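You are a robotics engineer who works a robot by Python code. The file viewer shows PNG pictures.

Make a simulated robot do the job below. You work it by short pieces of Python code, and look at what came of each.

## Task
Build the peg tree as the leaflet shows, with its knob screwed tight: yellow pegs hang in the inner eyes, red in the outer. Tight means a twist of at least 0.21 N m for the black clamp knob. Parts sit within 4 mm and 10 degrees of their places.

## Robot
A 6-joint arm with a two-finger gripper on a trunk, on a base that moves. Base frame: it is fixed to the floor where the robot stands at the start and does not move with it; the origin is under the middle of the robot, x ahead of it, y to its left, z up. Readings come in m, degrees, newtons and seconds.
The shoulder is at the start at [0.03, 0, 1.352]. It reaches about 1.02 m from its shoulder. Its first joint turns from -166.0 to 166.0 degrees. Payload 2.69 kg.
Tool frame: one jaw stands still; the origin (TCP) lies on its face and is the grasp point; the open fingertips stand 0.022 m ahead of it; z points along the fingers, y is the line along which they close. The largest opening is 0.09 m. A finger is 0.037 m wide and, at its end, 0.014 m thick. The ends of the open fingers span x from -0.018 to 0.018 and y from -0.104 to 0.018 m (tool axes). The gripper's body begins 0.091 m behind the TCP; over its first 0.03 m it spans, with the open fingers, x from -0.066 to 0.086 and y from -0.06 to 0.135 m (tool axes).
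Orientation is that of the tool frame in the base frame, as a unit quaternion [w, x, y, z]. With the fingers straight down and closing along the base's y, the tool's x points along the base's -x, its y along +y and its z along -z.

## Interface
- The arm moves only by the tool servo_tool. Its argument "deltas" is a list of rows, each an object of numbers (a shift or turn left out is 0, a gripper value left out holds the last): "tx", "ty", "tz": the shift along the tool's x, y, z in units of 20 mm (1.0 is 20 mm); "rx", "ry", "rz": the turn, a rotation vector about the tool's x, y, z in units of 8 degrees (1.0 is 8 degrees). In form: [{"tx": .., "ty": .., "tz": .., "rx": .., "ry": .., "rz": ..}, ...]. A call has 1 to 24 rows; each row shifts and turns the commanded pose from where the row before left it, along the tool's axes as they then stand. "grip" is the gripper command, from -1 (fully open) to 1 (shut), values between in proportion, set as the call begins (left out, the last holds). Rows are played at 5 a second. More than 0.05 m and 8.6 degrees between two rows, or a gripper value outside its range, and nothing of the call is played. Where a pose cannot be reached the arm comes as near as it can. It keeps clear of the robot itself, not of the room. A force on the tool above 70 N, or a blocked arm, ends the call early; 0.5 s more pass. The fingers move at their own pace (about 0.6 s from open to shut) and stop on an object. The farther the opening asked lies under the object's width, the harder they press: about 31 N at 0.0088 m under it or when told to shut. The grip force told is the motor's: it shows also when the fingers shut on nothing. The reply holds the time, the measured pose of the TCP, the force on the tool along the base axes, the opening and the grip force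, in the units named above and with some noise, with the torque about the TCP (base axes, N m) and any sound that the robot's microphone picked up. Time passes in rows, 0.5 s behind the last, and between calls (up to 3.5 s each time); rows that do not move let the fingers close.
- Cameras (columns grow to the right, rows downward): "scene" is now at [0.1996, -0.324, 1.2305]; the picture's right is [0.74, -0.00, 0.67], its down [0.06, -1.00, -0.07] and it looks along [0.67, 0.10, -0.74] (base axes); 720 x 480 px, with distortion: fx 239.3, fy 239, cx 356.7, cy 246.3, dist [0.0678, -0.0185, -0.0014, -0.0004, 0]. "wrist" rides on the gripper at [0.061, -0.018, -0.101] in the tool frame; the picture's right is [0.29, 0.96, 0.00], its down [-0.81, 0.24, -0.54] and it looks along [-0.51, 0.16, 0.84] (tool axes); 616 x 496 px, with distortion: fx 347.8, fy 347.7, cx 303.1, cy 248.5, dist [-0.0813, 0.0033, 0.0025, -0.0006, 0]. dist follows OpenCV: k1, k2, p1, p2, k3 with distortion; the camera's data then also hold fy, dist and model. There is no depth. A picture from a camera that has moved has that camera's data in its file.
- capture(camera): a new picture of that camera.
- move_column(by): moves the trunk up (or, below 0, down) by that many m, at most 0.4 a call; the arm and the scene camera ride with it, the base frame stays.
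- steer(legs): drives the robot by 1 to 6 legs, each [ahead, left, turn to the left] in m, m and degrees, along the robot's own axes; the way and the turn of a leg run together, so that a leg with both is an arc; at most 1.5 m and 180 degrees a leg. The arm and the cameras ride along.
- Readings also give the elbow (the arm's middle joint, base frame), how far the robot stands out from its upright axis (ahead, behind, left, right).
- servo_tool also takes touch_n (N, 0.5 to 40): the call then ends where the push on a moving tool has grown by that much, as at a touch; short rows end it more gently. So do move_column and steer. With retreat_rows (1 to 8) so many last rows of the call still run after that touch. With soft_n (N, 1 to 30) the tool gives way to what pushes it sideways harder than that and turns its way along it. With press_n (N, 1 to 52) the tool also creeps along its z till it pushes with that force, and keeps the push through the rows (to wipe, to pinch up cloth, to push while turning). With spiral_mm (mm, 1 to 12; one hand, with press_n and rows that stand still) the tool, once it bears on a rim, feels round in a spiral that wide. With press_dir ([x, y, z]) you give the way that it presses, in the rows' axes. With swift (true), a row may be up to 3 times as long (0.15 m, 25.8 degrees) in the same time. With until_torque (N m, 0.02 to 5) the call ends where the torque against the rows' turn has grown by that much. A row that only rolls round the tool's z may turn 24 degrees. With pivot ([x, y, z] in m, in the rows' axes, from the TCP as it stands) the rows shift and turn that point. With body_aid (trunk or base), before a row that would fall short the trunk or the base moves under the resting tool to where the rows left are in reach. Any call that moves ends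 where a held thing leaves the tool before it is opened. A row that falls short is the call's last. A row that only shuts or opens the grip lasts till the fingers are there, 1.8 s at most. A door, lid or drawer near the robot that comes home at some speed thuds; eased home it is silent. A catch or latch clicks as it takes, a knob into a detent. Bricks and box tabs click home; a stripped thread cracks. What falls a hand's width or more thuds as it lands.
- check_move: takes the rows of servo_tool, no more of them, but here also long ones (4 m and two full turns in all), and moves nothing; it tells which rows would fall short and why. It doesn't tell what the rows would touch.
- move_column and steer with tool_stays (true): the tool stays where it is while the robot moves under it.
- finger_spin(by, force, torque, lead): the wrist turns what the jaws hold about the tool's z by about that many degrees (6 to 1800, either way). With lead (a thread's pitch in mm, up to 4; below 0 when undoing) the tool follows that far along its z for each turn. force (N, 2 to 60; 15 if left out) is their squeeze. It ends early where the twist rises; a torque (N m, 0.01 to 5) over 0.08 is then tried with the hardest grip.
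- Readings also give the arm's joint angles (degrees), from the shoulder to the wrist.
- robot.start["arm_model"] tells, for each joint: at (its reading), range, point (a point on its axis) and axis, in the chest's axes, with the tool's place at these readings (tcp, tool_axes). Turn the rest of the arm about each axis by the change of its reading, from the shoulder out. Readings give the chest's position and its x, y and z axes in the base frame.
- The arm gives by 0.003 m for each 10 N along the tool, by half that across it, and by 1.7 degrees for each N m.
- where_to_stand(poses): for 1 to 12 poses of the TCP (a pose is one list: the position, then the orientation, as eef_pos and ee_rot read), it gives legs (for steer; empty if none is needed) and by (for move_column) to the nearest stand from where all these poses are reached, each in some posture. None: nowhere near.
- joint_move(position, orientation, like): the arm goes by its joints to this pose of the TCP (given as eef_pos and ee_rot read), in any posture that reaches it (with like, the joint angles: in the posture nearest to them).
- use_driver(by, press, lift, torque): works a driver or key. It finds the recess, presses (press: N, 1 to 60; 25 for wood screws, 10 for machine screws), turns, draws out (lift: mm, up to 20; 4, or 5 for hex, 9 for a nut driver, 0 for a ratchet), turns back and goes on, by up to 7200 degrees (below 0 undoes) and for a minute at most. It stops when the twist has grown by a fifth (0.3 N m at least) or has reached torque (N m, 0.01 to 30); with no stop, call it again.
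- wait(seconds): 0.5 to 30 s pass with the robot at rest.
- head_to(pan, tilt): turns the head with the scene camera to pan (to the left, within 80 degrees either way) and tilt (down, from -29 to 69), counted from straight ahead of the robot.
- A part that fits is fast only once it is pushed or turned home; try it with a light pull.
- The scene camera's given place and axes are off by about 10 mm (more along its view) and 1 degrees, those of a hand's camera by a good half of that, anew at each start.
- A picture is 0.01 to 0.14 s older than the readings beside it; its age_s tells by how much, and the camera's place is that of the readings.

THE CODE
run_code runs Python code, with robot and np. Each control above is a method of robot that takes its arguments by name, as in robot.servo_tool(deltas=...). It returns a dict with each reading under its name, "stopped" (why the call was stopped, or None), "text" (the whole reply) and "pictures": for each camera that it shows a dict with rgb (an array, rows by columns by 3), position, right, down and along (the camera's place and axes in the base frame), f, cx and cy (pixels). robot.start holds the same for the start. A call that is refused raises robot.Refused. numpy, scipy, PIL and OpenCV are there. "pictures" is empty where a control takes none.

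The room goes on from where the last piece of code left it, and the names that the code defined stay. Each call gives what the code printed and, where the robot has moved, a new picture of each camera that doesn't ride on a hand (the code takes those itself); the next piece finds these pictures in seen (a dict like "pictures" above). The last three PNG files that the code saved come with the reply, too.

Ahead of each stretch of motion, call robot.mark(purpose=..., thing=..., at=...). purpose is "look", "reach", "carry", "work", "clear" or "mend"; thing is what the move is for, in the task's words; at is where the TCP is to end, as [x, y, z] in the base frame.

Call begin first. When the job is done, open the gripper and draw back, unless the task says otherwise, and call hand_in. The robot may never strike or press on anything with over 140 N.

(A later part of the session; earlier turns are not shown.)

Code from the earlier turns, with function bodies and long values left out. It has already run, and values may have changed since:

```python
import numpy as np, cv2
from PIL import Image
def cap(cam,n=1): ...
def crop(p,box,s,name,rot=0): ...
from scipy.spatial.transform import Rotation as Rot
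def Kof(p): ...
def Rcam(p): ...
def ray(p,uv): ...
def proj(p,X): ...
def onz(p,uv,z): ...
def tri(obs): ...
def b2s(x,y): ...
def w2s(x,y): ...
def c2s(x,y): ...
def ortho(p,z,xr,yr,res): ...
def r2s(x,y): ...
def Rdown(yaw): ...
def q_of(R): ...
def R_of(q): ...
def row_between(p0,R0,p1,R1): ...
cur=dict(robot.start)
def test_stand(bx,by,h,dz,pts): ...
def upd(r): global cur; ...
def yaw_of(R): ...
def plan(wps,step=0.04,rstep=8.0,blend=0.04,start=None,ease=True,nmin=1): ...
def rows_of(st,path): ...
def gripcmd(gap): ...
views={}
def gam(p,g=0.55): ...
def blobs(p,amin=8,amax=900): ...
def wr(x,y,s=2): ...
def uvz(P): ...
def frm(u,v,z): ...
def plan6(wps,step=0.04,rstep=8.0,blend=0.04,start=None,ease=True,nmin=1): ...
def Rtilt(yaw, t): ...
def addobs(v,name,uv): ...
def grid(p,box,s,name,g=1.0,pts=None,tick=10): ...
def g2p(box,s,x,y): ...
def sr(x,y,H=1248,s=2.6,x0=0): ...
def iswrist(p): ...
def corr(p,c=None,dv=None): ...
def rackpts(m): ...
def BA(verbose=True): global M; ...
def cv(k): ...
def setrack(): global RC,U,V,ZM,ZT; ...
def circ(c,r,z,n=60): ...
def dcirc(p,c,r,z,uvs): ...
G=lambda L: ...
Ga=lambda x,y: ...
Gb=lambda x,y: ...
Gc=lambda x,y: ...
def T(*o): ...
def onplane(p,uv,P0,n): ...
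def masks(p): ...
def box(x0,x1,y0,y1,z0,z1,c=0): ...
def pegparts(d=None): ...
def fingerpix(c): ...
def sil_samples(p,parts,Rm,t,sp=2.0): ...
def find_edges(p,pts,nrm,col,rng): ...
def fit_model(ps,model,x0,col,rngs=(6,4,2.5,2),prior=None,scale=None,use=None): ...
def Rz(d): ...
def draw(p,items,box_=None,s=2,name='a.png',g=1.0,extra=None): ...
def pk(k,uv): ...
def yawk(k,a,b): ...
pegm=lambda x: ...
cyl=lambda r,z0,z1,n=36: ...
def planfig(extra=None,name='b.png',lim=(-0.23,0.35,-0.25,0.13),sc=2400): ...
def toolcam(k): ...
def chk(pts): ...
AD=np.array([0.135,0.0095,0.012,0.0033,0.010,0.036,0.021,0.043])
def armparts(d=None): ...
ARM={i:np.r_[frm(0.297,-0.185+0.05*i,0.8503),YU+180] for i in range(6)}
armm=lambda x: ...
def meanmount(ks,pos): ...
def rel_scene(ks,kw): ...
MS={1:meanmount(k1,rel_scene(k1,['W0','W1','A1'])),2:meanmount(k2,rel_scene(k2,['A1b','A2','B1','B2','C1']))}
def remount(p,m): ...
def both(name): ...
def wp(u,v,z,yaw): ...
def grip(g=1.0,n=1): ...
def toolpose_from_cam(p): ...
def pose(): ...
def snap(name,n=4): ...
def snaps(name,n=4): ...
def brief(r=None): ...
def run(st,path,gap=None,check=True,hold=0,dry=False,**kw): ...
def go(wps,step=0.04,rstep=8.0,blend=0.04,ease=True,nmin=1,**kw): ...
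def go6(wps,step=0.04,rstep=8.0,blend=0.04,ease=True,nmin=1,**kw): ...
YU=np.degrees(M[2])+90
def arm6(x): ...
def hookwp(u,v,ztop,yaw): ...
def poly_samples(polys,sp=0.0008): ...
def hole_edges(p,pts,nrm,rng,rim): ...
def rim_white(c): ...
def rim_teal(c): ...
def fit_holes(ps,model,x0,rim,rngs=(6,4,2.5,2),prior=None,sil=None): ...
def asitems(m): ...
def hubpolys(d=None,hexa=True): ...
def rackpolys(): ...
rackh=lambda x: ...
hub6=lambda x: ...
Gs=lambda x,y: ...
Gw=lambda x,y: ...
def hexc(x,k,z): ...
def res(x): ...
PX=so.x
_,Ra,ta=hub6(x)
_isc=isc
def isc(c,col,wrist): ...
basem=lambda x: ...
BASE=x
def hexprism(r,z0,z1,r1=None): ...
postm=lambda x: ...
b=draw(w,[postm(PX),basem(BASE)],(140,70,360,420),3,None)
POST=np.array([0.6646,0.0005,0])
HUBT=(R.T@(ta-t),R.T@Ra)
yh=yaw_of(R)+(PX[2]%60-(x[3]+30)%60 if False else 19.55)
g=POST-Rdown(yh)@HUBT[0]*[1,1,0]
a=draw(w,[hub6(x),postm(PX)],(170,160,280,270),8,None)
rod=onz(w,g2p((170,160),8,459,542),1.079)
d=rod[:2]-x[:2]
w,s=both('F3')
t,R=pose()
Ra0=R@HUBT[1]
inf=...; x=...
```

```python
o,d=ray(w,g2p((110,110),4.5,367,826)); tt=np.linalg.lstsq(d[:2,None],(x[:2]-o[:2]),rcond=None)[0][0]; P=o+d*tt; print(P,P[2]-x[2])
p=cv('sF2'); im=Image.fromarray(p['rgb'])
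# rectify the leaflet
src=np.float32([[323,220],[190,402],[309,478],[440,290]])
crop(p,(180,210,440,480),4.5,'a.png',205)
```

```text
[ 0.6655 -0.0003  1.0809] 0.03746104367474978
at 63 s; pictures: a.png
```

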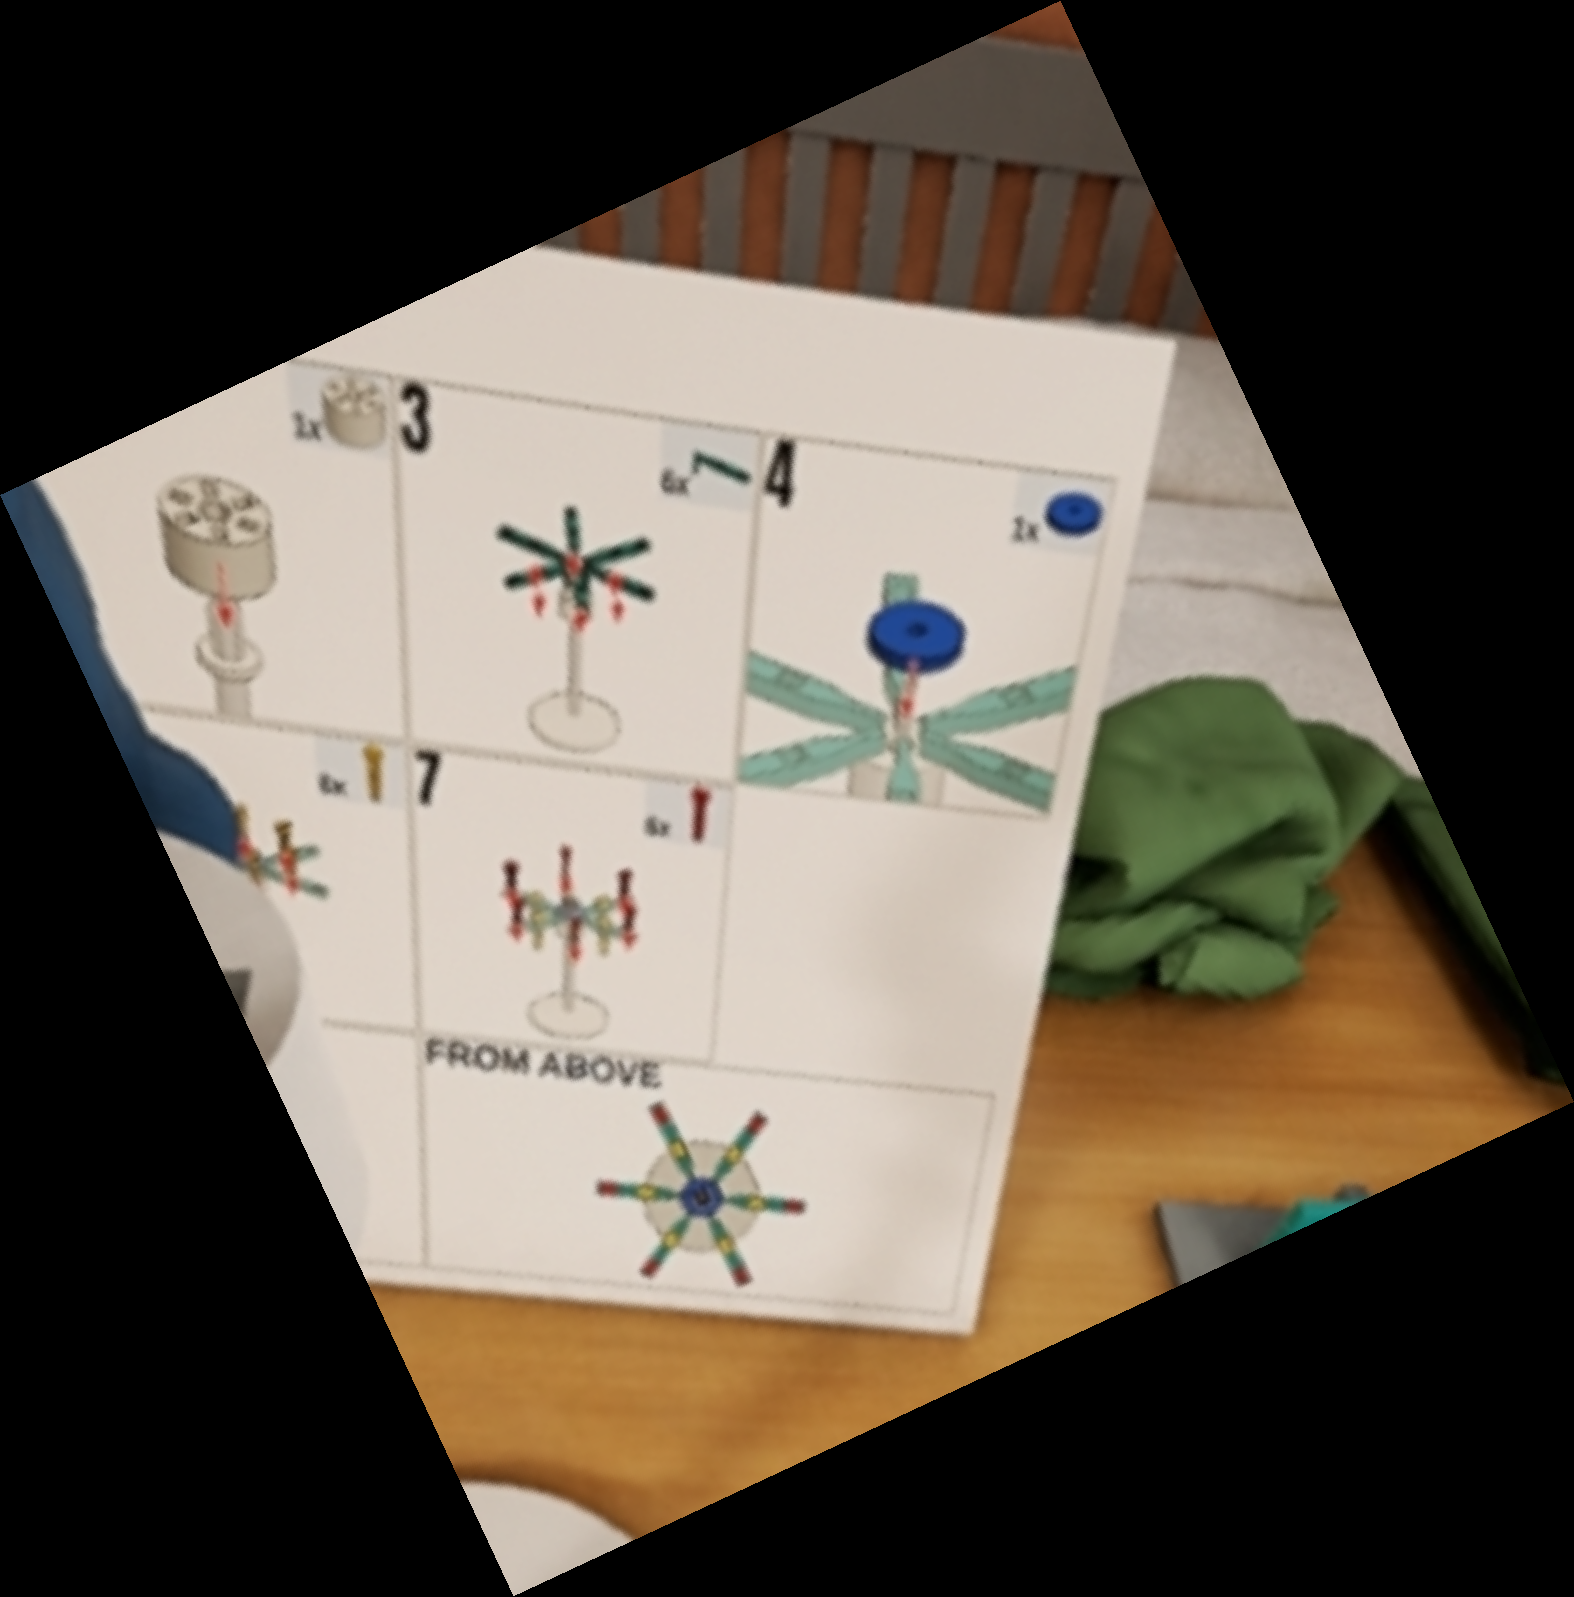

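```python
HUBW=np.array([0.6652,0.0004,1.0425,-152.05])
CMD=[pose()[0].copy(),Rdown(99.8)]; LOG=[]
def cmdpose(): return CMD[0].copy(),CMD[1].copy()
def run(st,path,gap=None,check=True,hold=0,pre=0,dry=False,quiet=False,**kw):
    rows=[dict(tx=0.0)]*pre+rows_of(st,path)+[dict(tx=0.0)]*hold
    if gap is not None: kw['grip']=gripcmd(gap)
    if check or dry:
        allr=rows if len(rows)<=24 else rows_of(st,path[(len(path)-1)%2::2])[:24]
        t=robot.check_move(deltas=allr)['text']
        if dry: print(len(rows),t); return
        if 'every row is in reach' not in t: raise RuntimeError('CHECK: '+t)
    p0,R0=cmdpose(); m0=pose()[0]
    n=int(np.ceil(len(rows)/24)); k=int(np.ceil(len(rows)/n))
    for i in range(0,len(rows),k):
        r=upd(robot.servo_tool(deltas=rows[i:i+k],**kw))
        if r['stopped']: break
    ps=[p0]; Rs=[R0]
    for q in rows:
        ps.append(ps[-1]+Rs[-1]@np.array([q.get('tx',0),q.get('ty',0),q.get('tz',0)])*0.02)
        Rs.append(Rs[-1]@Rot.from_rotvec(np.radians(8*np.array([q.get('rx',0),q.get('ry',0),q.get('rz',0)]))).as_matrix())
    pm,Rm=pose()
    if r['stopped'] or 'press_n' in kw or 'soft_n' in kw:
        j=int(np.argmin([np.linalg.norm(q-pm) for q in ps])); CMD[0]=np.r_[ps[j][:2],pm[2]] if r['stopped'] and 'press_n' not in kw and 'soft_n' not in kw else pm.copy(); CMD[1]=Rs[j]
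    else: CMD[0],CMD[1]=ps[-1],Rs[-1]
    e=pm-CMD[0]; er=Rot.from_matrix(Rm@CMD[1].T).as_rotvec(); ee=np.array(r['eef_pos'])-CMD[0]
    LOG.append((e,er,ee))
    brief(); print('   vs target',np.round((pm-path[-1][0])*1000,1),'cam-cmd',(e*1000).round(1),np.degrees(er).round(2),'eef-cmd',(ee*1000).round(1),'rows',len(rows))
    CMD[0]=CMD[0]+0.25*e; CMD[1]=Rot.from_rotvec(0.15*er).as_matrix()@CMD[1]
    return cur
def go(wps,step=0.04,rstep=8.0,blend=0.04,ease=True,nmin=1,fine=False,**kw):
    st=(pose()[0],CMD[1].copy()) if fine else cmdpose()
    return run(*plan(wps,step,rstep,blend,start=st,ease=ease,nmin=nmin),**kw)
def go6(wps,step=0.04,rstep=8.0,blend=0.04,ease=True,nmin=1,fine=False,**kw):
    st=(pose()[0],CMD[1].copy()) if fine else cmdpose()
    return run(*plan6(wps,step,rstep,blend,start=st,ease=ease,nmin=nmin),**kw)
_brief=brief
def brief(r=None):
    r=r or cur; p,R=pose()
    print('t%.1f'%r['time_s'],p,'yaw %.1f'%yaw_of(R),'lean',np.degrees(R[:2,2]).round(2),'F',r['contact_force'],'T',r['wrist_torque'],'gap',r['finger_gap'],'gf',r['grip_force'],'J1,6,7',[r['joint angles'][i] for i in (0,5,6)])
    ex=[l[:230] for l in r['text'].split('\n') if l.split(':')[0] not in ('time_s','eef_pos','ee_rot','contact_force','wrist_torque','finger_gap','grip_force','joint angles','elbow',"joints allow a turn about the tool's z of",'trunk travel left (down, up)','robot x, y, heading','stands out','chest position','chest axes','head pan, tilt')]
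    if ex: print('   ',ex)
def eyepolys(d=(0.065,0.119,0.0085,0.0054)):
    return [np.array([[c+a*d[2],b*d[3],0] for a,b in [(-1,-1),(1,-1),(1,1),(-1,1)]]) for c in d[:2]]
for i in range(1,6): ARM[i]=np.r_[frm(0.2973,-0.185+0.05*i,0.851),YU+180]
def arm_grasp(x,flip,s=0.062,off=0.002):
    yaw=(x[3]-180) if not flip else (x[3]-360)
    yaw=(yaw+180)%360-180
    c=x[:3]+Rz(x[3])@np.array([s,0,0]); g=c+Rdown(yaw)@np.array([0,0.0095+off,0]); return g[0],g[1],x[2]-0.004,yaw
t,R=pose(); g=arm_grasp(ARM[5],False)
robot.mark(purpose='clear',thing='hub',at=[t[0],t[1],1.085])
a=t+R[:,1]*0.003
robot.mark(purpose='reach',thing='teal arm',at=list(g[:3]))
go([(a[0],a[1],t[2]+0.004,99.8),(a[0],a[1],1.088,99.8),(a[0]+0.02,a[1]-0.08,1.085,95),(g[0],g[1],0.94,g[3]),(g[0],g[1],0.905,g[3])],gap=0.068,pre=1,blend=0.02)
w,s=both('G1')
x,inf=fit_model([w],armm,ARM[5],'t',rngs=(8,4,2,2),prior=np.r_[[.003]*2,0.001,3]); print(uvz(x[:3]),x[3],inf['n'],inf['rms'])
x2,inf=fit_holes([w],lambda x:(eyepolys(x[4:8]),Rz(x[3]),x[:3]),np.r_[x,0.065,0.119,0.0085,0.0054,AD],rim_teal,rngs=(3,2,2),prior=np.r_[[.002]*2,0.0007,2,[.001]*12],sil=(lambda x:armparts(x[8:]),'t')); print(x2,inf['n'],inf['rms'])
draw(w,[armm(x),(eyepolys(),Rz(x[3]),x[:3])],None,2,'a.png')
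```

```text
t68.3 [ 0.778  -0.3828  0.9018] yaw 79.8 lean [0.1  0.35] F [-0.3, 0.1, -0.4] T [-0.03, 0.0, 0.0] gap 0.0675 gf 0.1 J1,6,7 [14.9, 33.1, -95.5]
   vs target [-4.3 -1.  -3.2] cam-cmd [-4.3 -1.  -3.2] [ 0.35 -0.1  -0.04] eef-cmd [-2.2 -2.5 -4.5] rows 16
[0.2962 0.0627 0.8524] 259.75121799460084 316 0.20863762388584017
[  0.8021  -0.3235   0.8526 259.7355   0.0652   0.1191   0.0086   0.0056
   0.135    0.0095   0.012    0.0037   0.01     0.036    0.022    0.0434] 455 0.17
at 68 s; pictures: scene, a.png
```

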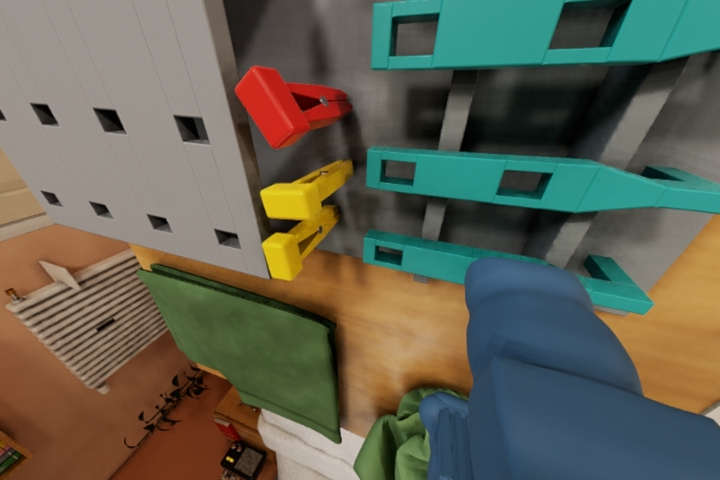

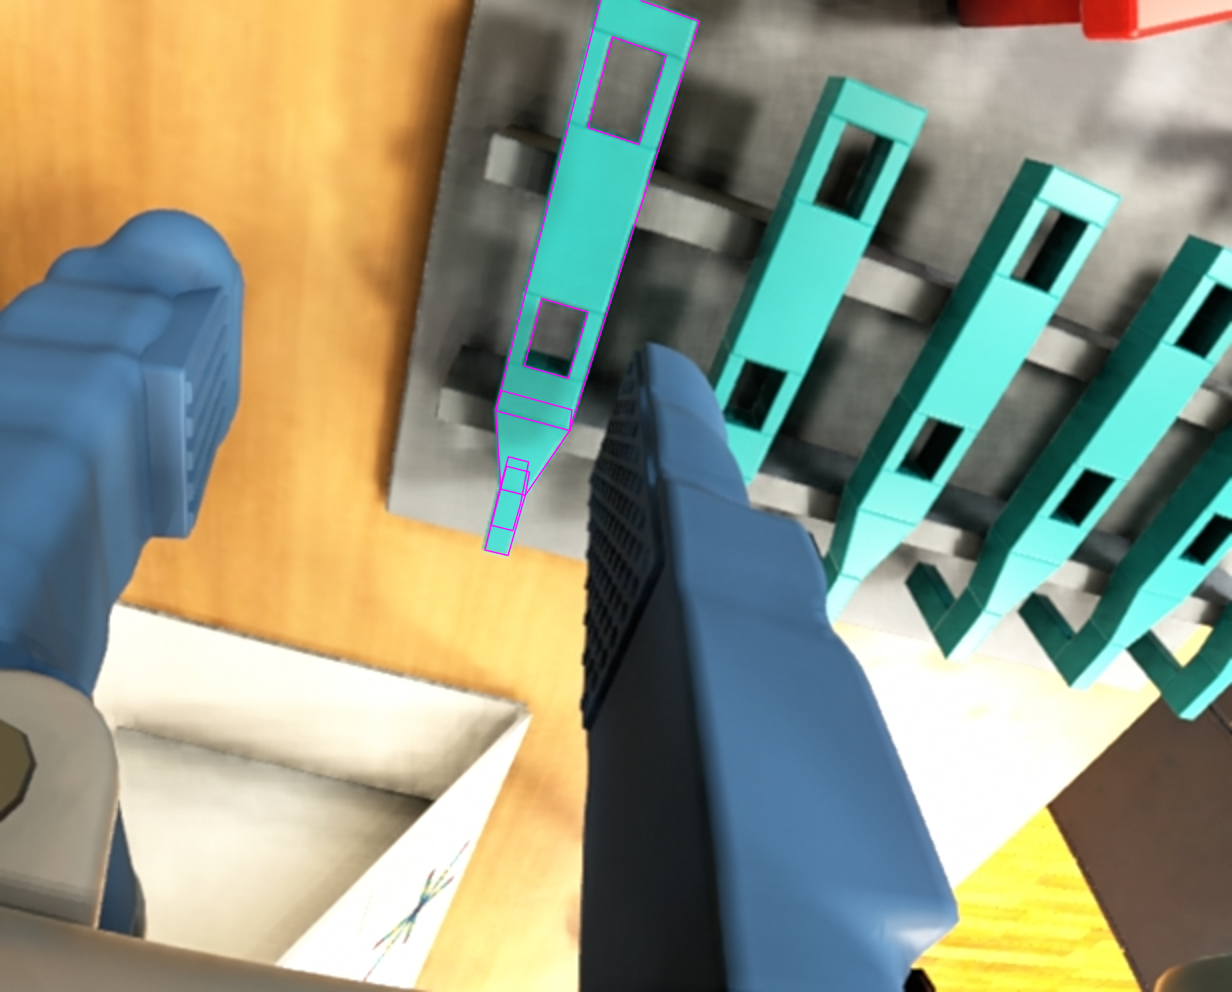

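```python
ARM[5]=x.copy()
draw(s,[],(570,240,665,325),10,'a.png',g=0.8)
draw(w,[],(440,260,616,370),7,'b.png',g=0.9)
for xy in []: pass
a=draw(s,[armm(x)],(570,240,665,325),10,'c.png',g=0.8)
```

```text
at 68 s; pictures: a.png, b.png, c.png
```

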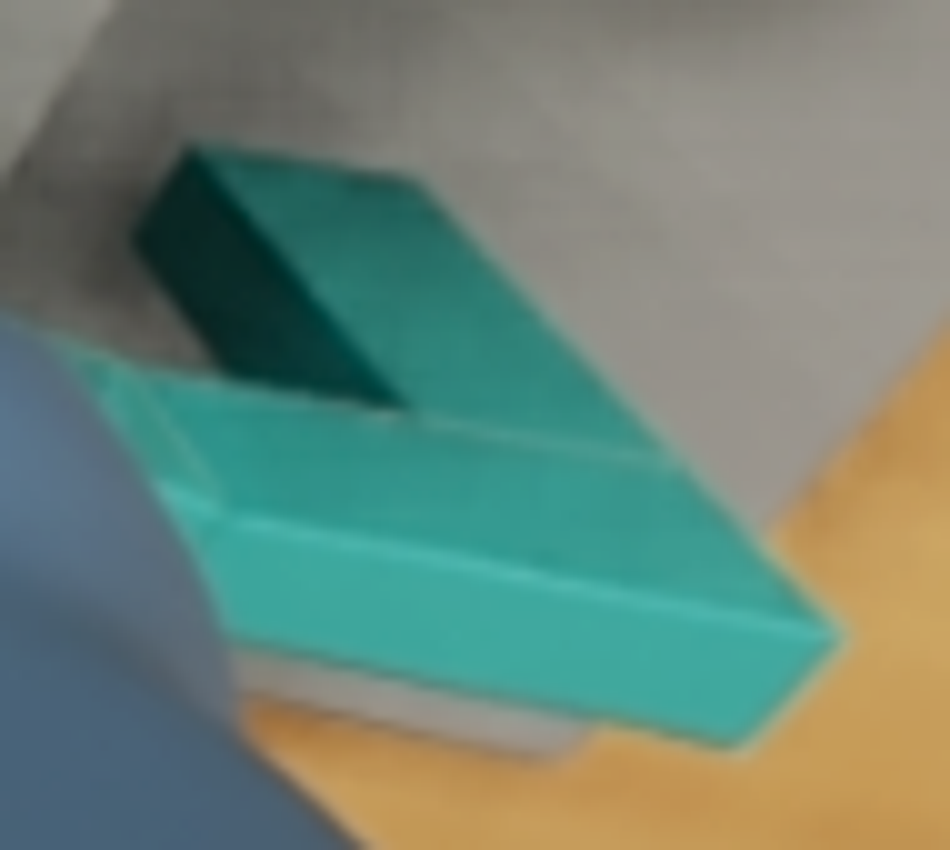

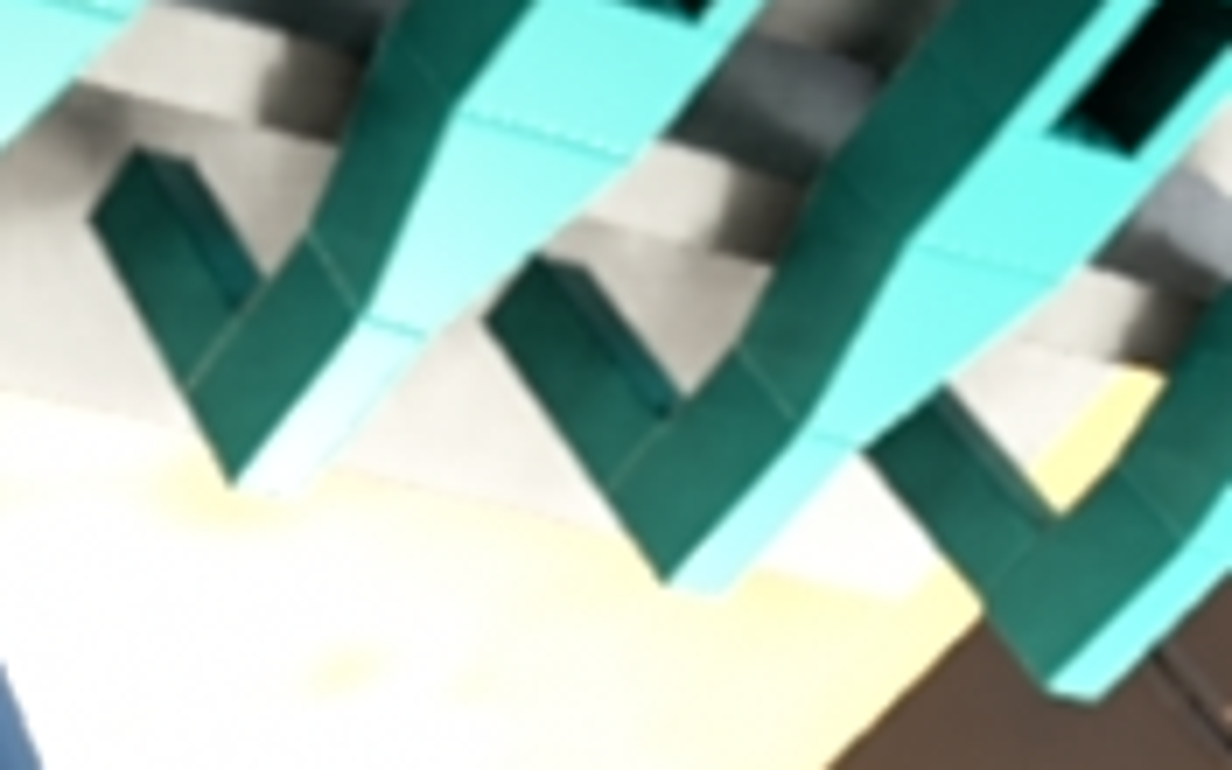

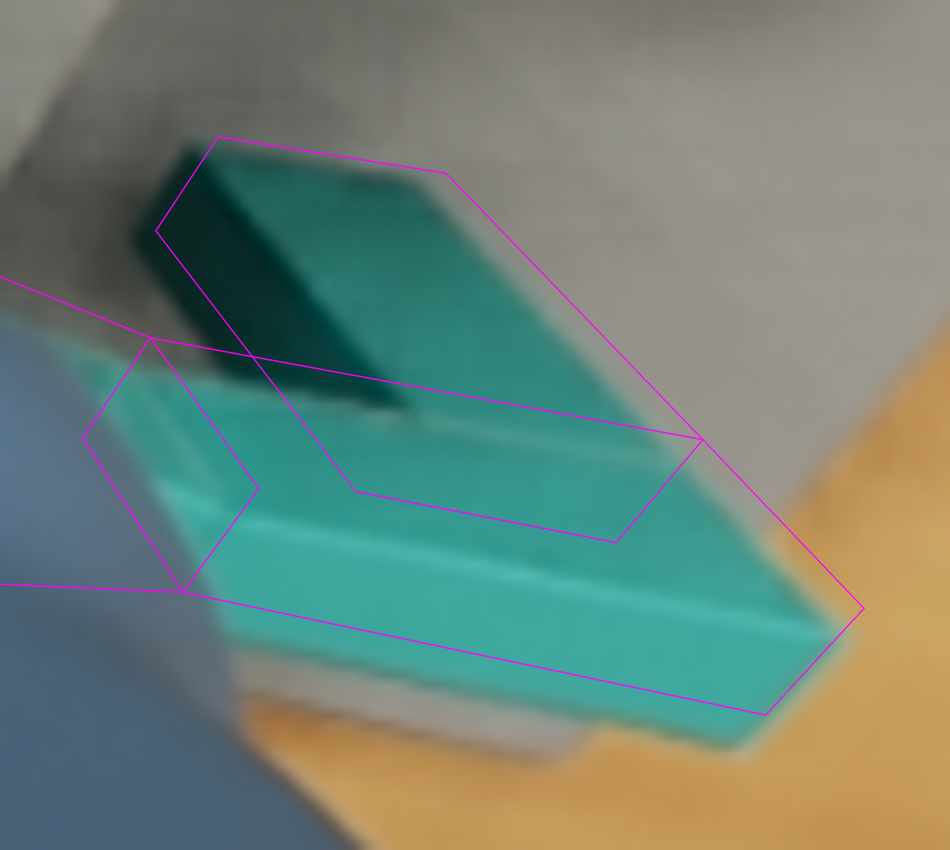

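```python
ks=[k for k in views if k[0]=='s' and k not in ('sA1',)]
for k in ks:
    a=views[k]['rgb'].astype(float); kw=k[1:]
    bl=(a[...,2]-a[...,0])
    col=bl[245:275,500:540].mean(1); ref=(col[:6].mean()+col[-6:].mean())/2; i=np.nonzero(col>ref)[0][0]; e1=245+i-1+(ref-col[i-1])/(col[i]-col[i-1])
    g=a.mean(2); row=g[400:440,480:520].mean(0); dd=np.diff(row); j=np.abs(dd).argmax()
    Rt=views[kw]['R']; print(k,round(e1,2),(Rt.T@(views[k]['position']-views[kw]['tcp'])*1000).round(1),np.degrees(Rot.from_matrix(MS[2][1].T@Rt.T@Rcam(views[k])).as_rotvec()).round(2))
```

```text
sA1b 257.55 [ 34.5  55.4 -65.8] [ 0.08 -0.08  0.02]
sA2 257.62 [ 34.9  54.9 -66.9] [-0.05 -0.03 -0.02]
sB1 260.25 [ 36.3  54.7 -67.7] [-0.08  0.05 -0.01]
sB2 258.81 [ 35.4  55.1 -67.8] [ 0.05 -0.04 -0.09]
sC1 244.6 [ 35.7  54.4 -66.2] [ 0.07 -0.   -0.06]
sC2 260.79 [ 36.4  54.8 -67.2] [-0.07 -0.01 -0.02]
sC3 260.74 [ 36.5  54.8 -67.2] [-0.07 -0.01 -0.02]
sD1 260.76 [ 35.6  54.6 -65.5] [-0.12 -0.   -0.11]
sD2 259.9 [ 35.4  54.9 -66. ] [-0.02 -0.09 -0.01]
sD3 260.13 [ 36.3  55.7 -66.3] [ 0.11 -0.   -0.05]
sD4 261.14 [ 35.   55.1 -66.9] [ 0.05 -0.04  0.01]
sD5 260.81 [ 35.6  55.  -66. ] [ 0.03 -0.06 -0.  ]
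sE1 260.73 [ 34.8  56.4 -66.1] [-0.08  0.01 -0.07]
sE2 260.01 [ 36.1  54.7 -66.2] [-0.08  0.01  0.06]
sF1 262.09 [ 35.8  54.2 -66.7] [0.03 0.04 0.01]
sF2 261.54 [ 36.6  55.3 -66.6] [0.06 0.05 0.03]
sF3 262.44 [ 35.   55.1 -64.9] [-0.04 -0.09  0.05]
sG1 254.11 [ 35.7  53.1 -65.7] [ 0.   -0.03  0.01]
at 68 s; pictures: none, as the robot has not moved
```

```python
tiles=[]
for k in ['sA2','sB1','sB2','sC1','sC2','sD1','sD3','sE1','sF1','sF2','sF3','sG1']:
    a=views[k]['rgb'][335:365,474:504].astype(float).mean(2); a=(a-a.min())/(a.max()-a.min())*255
    t=cv2.resize(a.astype(np.uint8),None,fx=10,fy=10,interpolation=cv2.INTER_CUBIC); t=np.dstack([t]*3); cv2.line(t,(0,140),(300,140),(255,0,0),1); cv2.line(t,(150,0),(150,300),(255,0,0),1); cv2.putText(t,k,(5,290),0,0.7,(0,255,0),2); tiles.append(t)
Image.fromarray(np.vstack([np.hstack(tiles[i:i+4]) for i in (0,4,8)])).save('a.png')
```

```text
at 68 s; pictures: a.png
```

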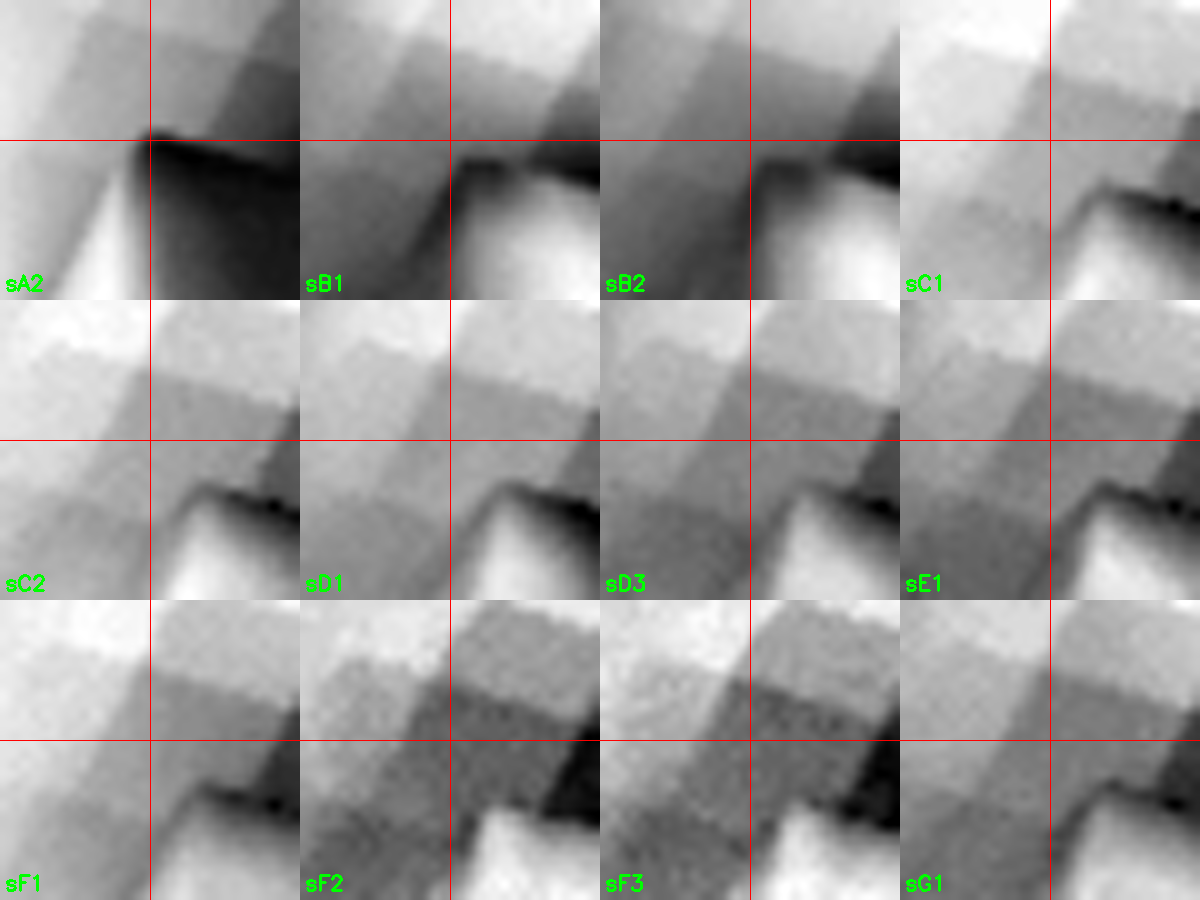

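```python
AD=np.array([0.135,0.0095,0.012,0.0035,0.010,0.038,0.0215,0.0433])
def eyepolys(d=(0.0651,0.119,0.0086,0.0055)):
    return [np.array([[c+a*d[2],b*d[3],0] for a,b in [(-1,-1),(1,-1),(1,1),(-1,1)]]) for c in d[:2]]
def R6(x): return Rz(x[3])@Rot.from_euler('yx',x[4:6],degrees=True).as_matrix()
def x6(t,R):
    yaw=np.degrees(np.arctan2(R[1,0],R[0,0])); e=Rot.from_matrix(Rz(yaw).T@R).as_rotvec(); return np.r_[t,yaw,np.degrees(e[1]),np.degrees(e[0])]
armh=lambda x:(eyepolys(),R6(x),x[:3])
def fit_arm(ps,x0,prior,rngs=(6,3,2,2)):
    return fit_holes(ps,armh,x0,rim_teal,rngs=rngs,prior=np.array(prior),sil=(lambda x:armparts(),'t'))
def grasp_arm(i,flip,name,s=0.062):
    x=ARM[i]; g1=arm_grasp(x,flip,s,0.003); g2=arm_grasp(x,flip,s,0.0012)
    robot.mark(purpose='reach',thing='teal arm',at=list(g2[:3]))
    go([(g1[0],g1[1],x[2]+0.03,g1[3]),(g1[0],g1[1],x[2]+0.008,g1[3]),g2],gap=0.0255,step=0.014,blend=0.006,fine=True,pre=1 if cur['finger_gap']>0.04 else 0)
    grip(1.0)
    w,s_=both(name); t,R=pose()
    sg=-1 if flip else 1
    x0=x6(t+R@np.array([-sg*s,-0.0088,-0.004]),R@np.diag([sg,-sg,-1.]))
    xa,inf=fit_arm([w],x0,[.003,.002,.002,2,1.5,2],rngs=(9,5,3,2,2))
    H=(R.T@(xa[:3]-t),R.T@R6(xa)); print('in tool',H[0],'dir',H[1][:,0],'up',H[1][:,2],inf['n'],inf['rms'])
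    draw(w,[(armparts(),R6(xa),xa[:3]),armh(xa)],(60,0,460,400),3,'a.png')
    return H
HELD=grasp_arm(5,False,'G2')
```

```text
t70.6 [ 0.781  -0.3833  0.8473] yaw 79.8 lean [-0.09  0.16] F [0.4, 0.4, -0.3] T [0.01, -0.01, -0.04] gap 0.026 gf 0.1 J1,6,7 [14.7, 29.6, -95.1]
   vs target [ 0.5 -0.7 -1.1] cam-cmd [-2.8 -1.4 -3.6] [0.16 0.09 0.07] eef-cmd [-2.1 -0.4 -3. ] rows 7
t71.2 [ 0.7819 -0.3823  0.8485] yaw 79.3 lean [-0.13  0.23] F [0.2, 0.4, 0.7] T [0.02, -0.03, -0.03] gap 0.0182 gf 31.0 J1,6,7 [14.7, 29.8, -94.6]
    ['mean force: [-0.14, -0.1, -0.18]']
in tool [-0.061  -0.0088 -0.0038] dir [ 1.      0.0004 -0.0045] up [-0.0045 -0.0049 -1.    ] 473 0.32
at 71 s; pictures: scene, a.png
```

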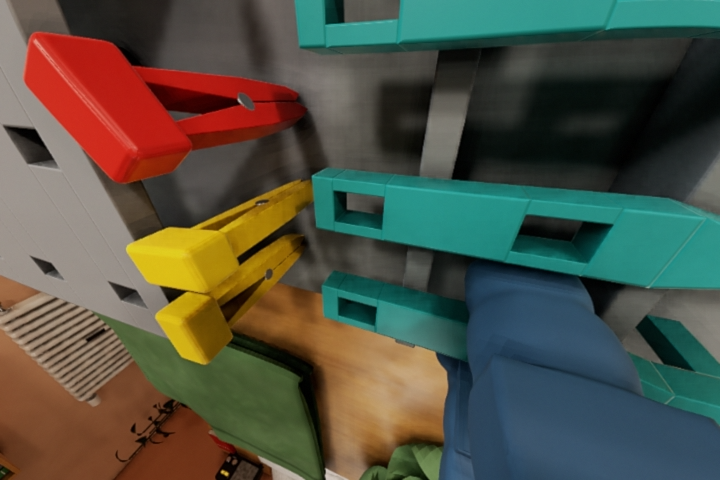

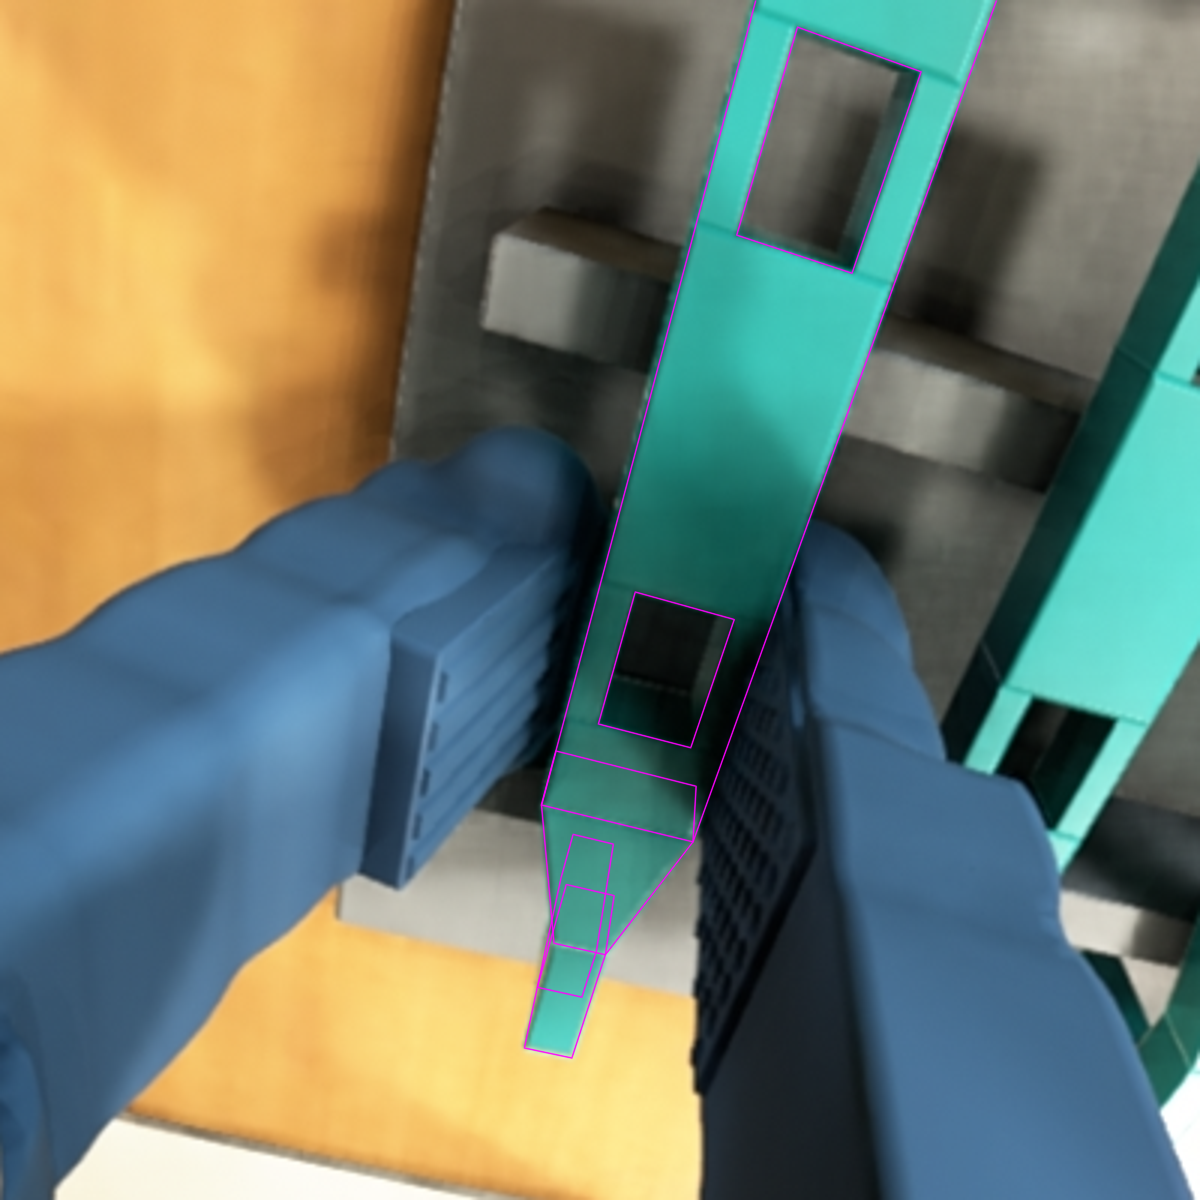

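```python
def arm_target(ang,dz,hub=None):
    hub=HUBW if hub is None else hub
    a=hub[3]+60*np.round((ang-hub[3])/60)
    Ra=Rz(a); ta=hub[:3]+Ra@np.array([0.01415,0,0.038+dz])
    Rt=Ra@HELD[1].T; return ta-Rt@HELD[0],Rt
def near_yaw(y,ref): return y+360*np.round((ref-y)/360)
def carry_arm(ang,yawref,via=None):
    tp,Rt=arm_target(ang,0.007); yw=near_yaw(yaw_of(Rt),yawref); t,R=cmdpose(); y0=near_yaw(yaw_of(R),-(cur['joint angles'][0]+cur['joint angles'][6]))
    robot.mark(purpose='carry',thing='teal arm',at=list(tp-[0,0,0.033]))
    wps=[(t[0],t[1],0.94,y0)]+(via or [])+[(tp[0],tp[1],tp[2]+0.03,yw),(tp[0],tp[1],tp[2],yw)]
    return go(wps,blend=0.03)
hub4=lambda x:(hubpolys(hexa=False),R6(x),x[:3])
def meas_arm(name,ang,bx=None):
    global HELD
    w,s_=both(name); t,R=pose()
    xa,inf=fit_arm([w],x6(t+R@HELD[0],R@HELD[1]),[.001,.001,.0005,1,0.5,0.7],rngs=(4,2,2))
    H=(R.T@(xa[:3]-t),R.T@R6(xa)); print('held',H[0],'dir',H[1][:,0],'up',H[1][:,2],inf['n'],inf['rms']); HELD=H
    xh,inf=fit_holes([w],hub4,np.r_[HUBW,0,0],rim_white,rngs=(9,5,3,2,2),prior=np.array([.003,.003,.002,2,0.2,0.2]),sil=(lambda x:[cyl(0.0292,-0.03,0,48)],'w')); print('hub',xh,inf['n'],inf['rms'])
    a=xh[3]+60*np.round((ang-xh[3])/60); Rs=Rz(a); slot=xh[:3]+Rs@np.array([0.01915,0,0]); tip=xa[:3]+R6(xa)@np.array([0.005,0,-0.038])
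    d=Rs.T@(tip-slot); dy=(xa[3]-a+180)%360-180; print('tip - slot (radial, side, up) mm',(d*1000).round(2),'yaw',round(dy,2),'arm pitch/roll',xa[4:].round(2))
    uv=proj(w,xh[:3])[0]; bx=bx or (int(max(0,uv[0]-110)),int(np.clip(uv[1]-110,0,296)),int(max(0,uv[0]-110))+220,int(np.clip(uv[1]-110,0,296))+200)
    draw(w,[(armparts(),R6(xa),xa[:3]),hub4(xh),([cyl(0.0292,-0.03,0,48)],R6(xh),xh[:3])],bx,5,'a.png')
    return dict(xa=xa,xh=xh,d=d,dy=dy,slot=slot,tip=tip,Rs=Rs,w=w,s=s_)
carry_arm(208,28,via=[(0.63,-0.16,1.10,45)])
m=meas_arm('G3',208)
```

```text
t75.6 [ 0.5964 -0.0257  1.0824] yaw 27.7 lean [-0.28  0.05] F [0.9, -0.2, 0.1] T [0.03, -0.01, -0.05] gap 0.0178 gf 31.2 J1,6,7 [-28.3, 38.7, 0.2]
   vs target [ 1.7  1.4 -0.9] cam-cmd [ 1.7  1.4 -0.9] [ 0.05  0.28 -0.25] eef-cmd [ 1.4  0.8 -1.6] rows 16
held [-0.0611 -0.0087 -0.0039] dir [ 1.     -0.0002  0.0025] up [ 0.0024 -0.0335 -0.9994] 487 0.31
hub [   0.664     0.0001    1.0425 -152.3393   -0.0319    0.0419] 172 0.17
tip - slot (radial, side, up) mm [-3.4  -1.23  5.6 ] yaw 0.07 arm pitch/roll [-0.08 -2.1 ]
at 76 s; pictures: scene, a.png
```

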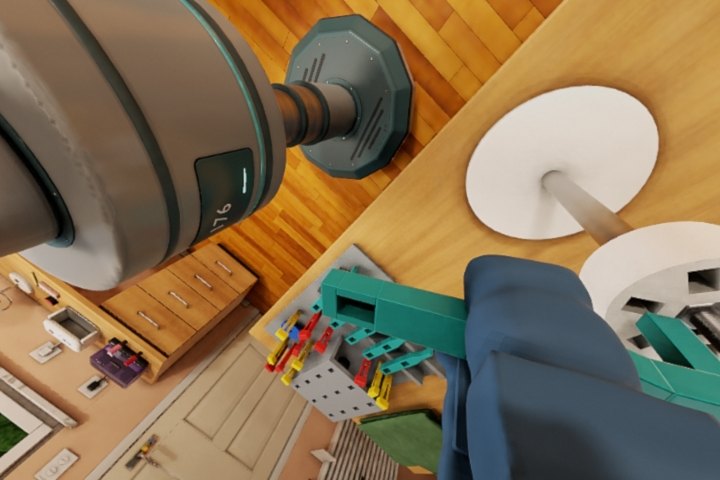

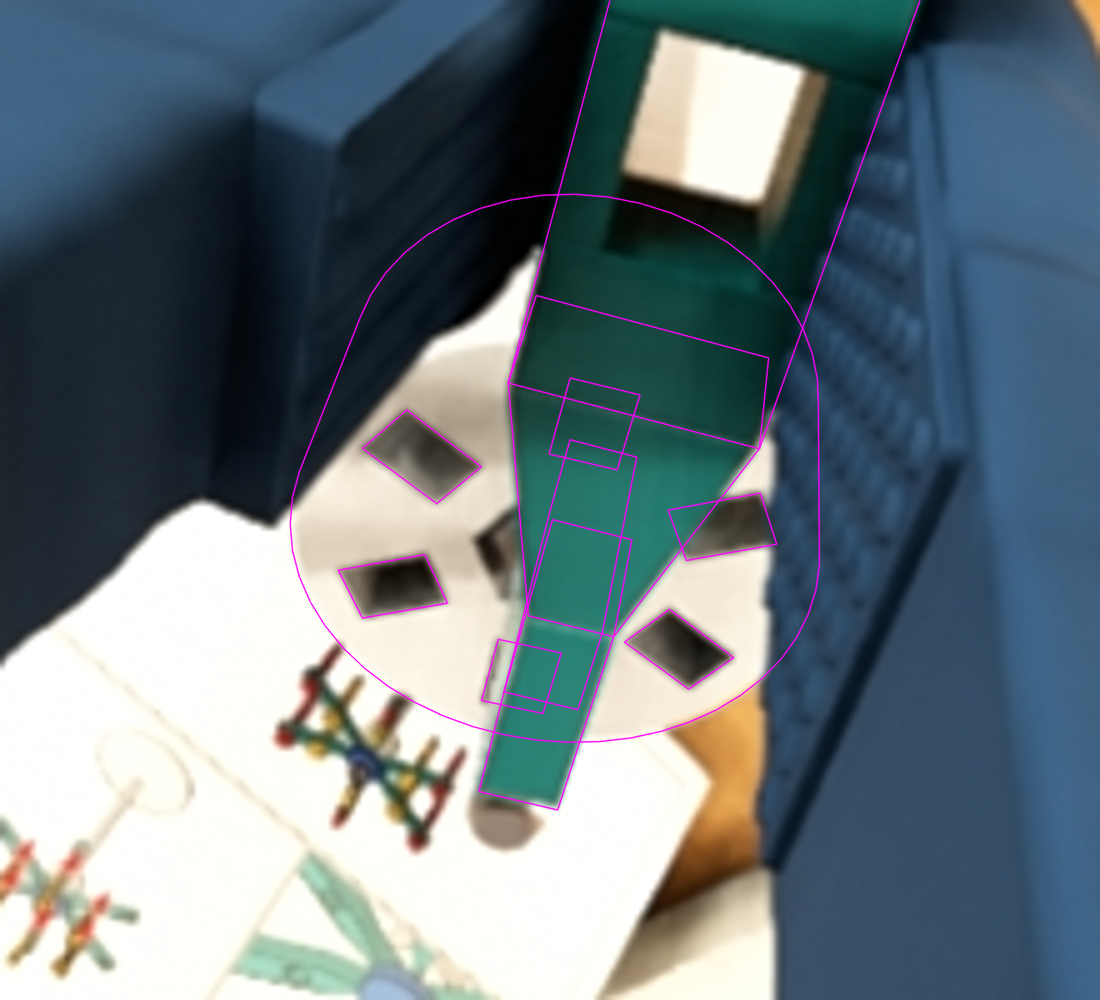

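```python
xa,xh,s=m['xa'],m['xh'],m['s']
draw(s,[],(575,215,720,420),5.5,'b.png',g=0.9)
draw(s,[(armparts(),R6(xa),xa[:3]),hub4(xh),([cyl(0.0292,-0.03,0,48)],R6(xh),xh[:3])],(575,215,720,420),5.5,'a.png',g=0.9)
draw(s,[(armparts(),R6(xa),xa[:3]),armh(xa)],(300,240,480,380),6,'c.png',g=0.7)
```

```text
at 76 s; pictures: b.png, a.png, c.png
```

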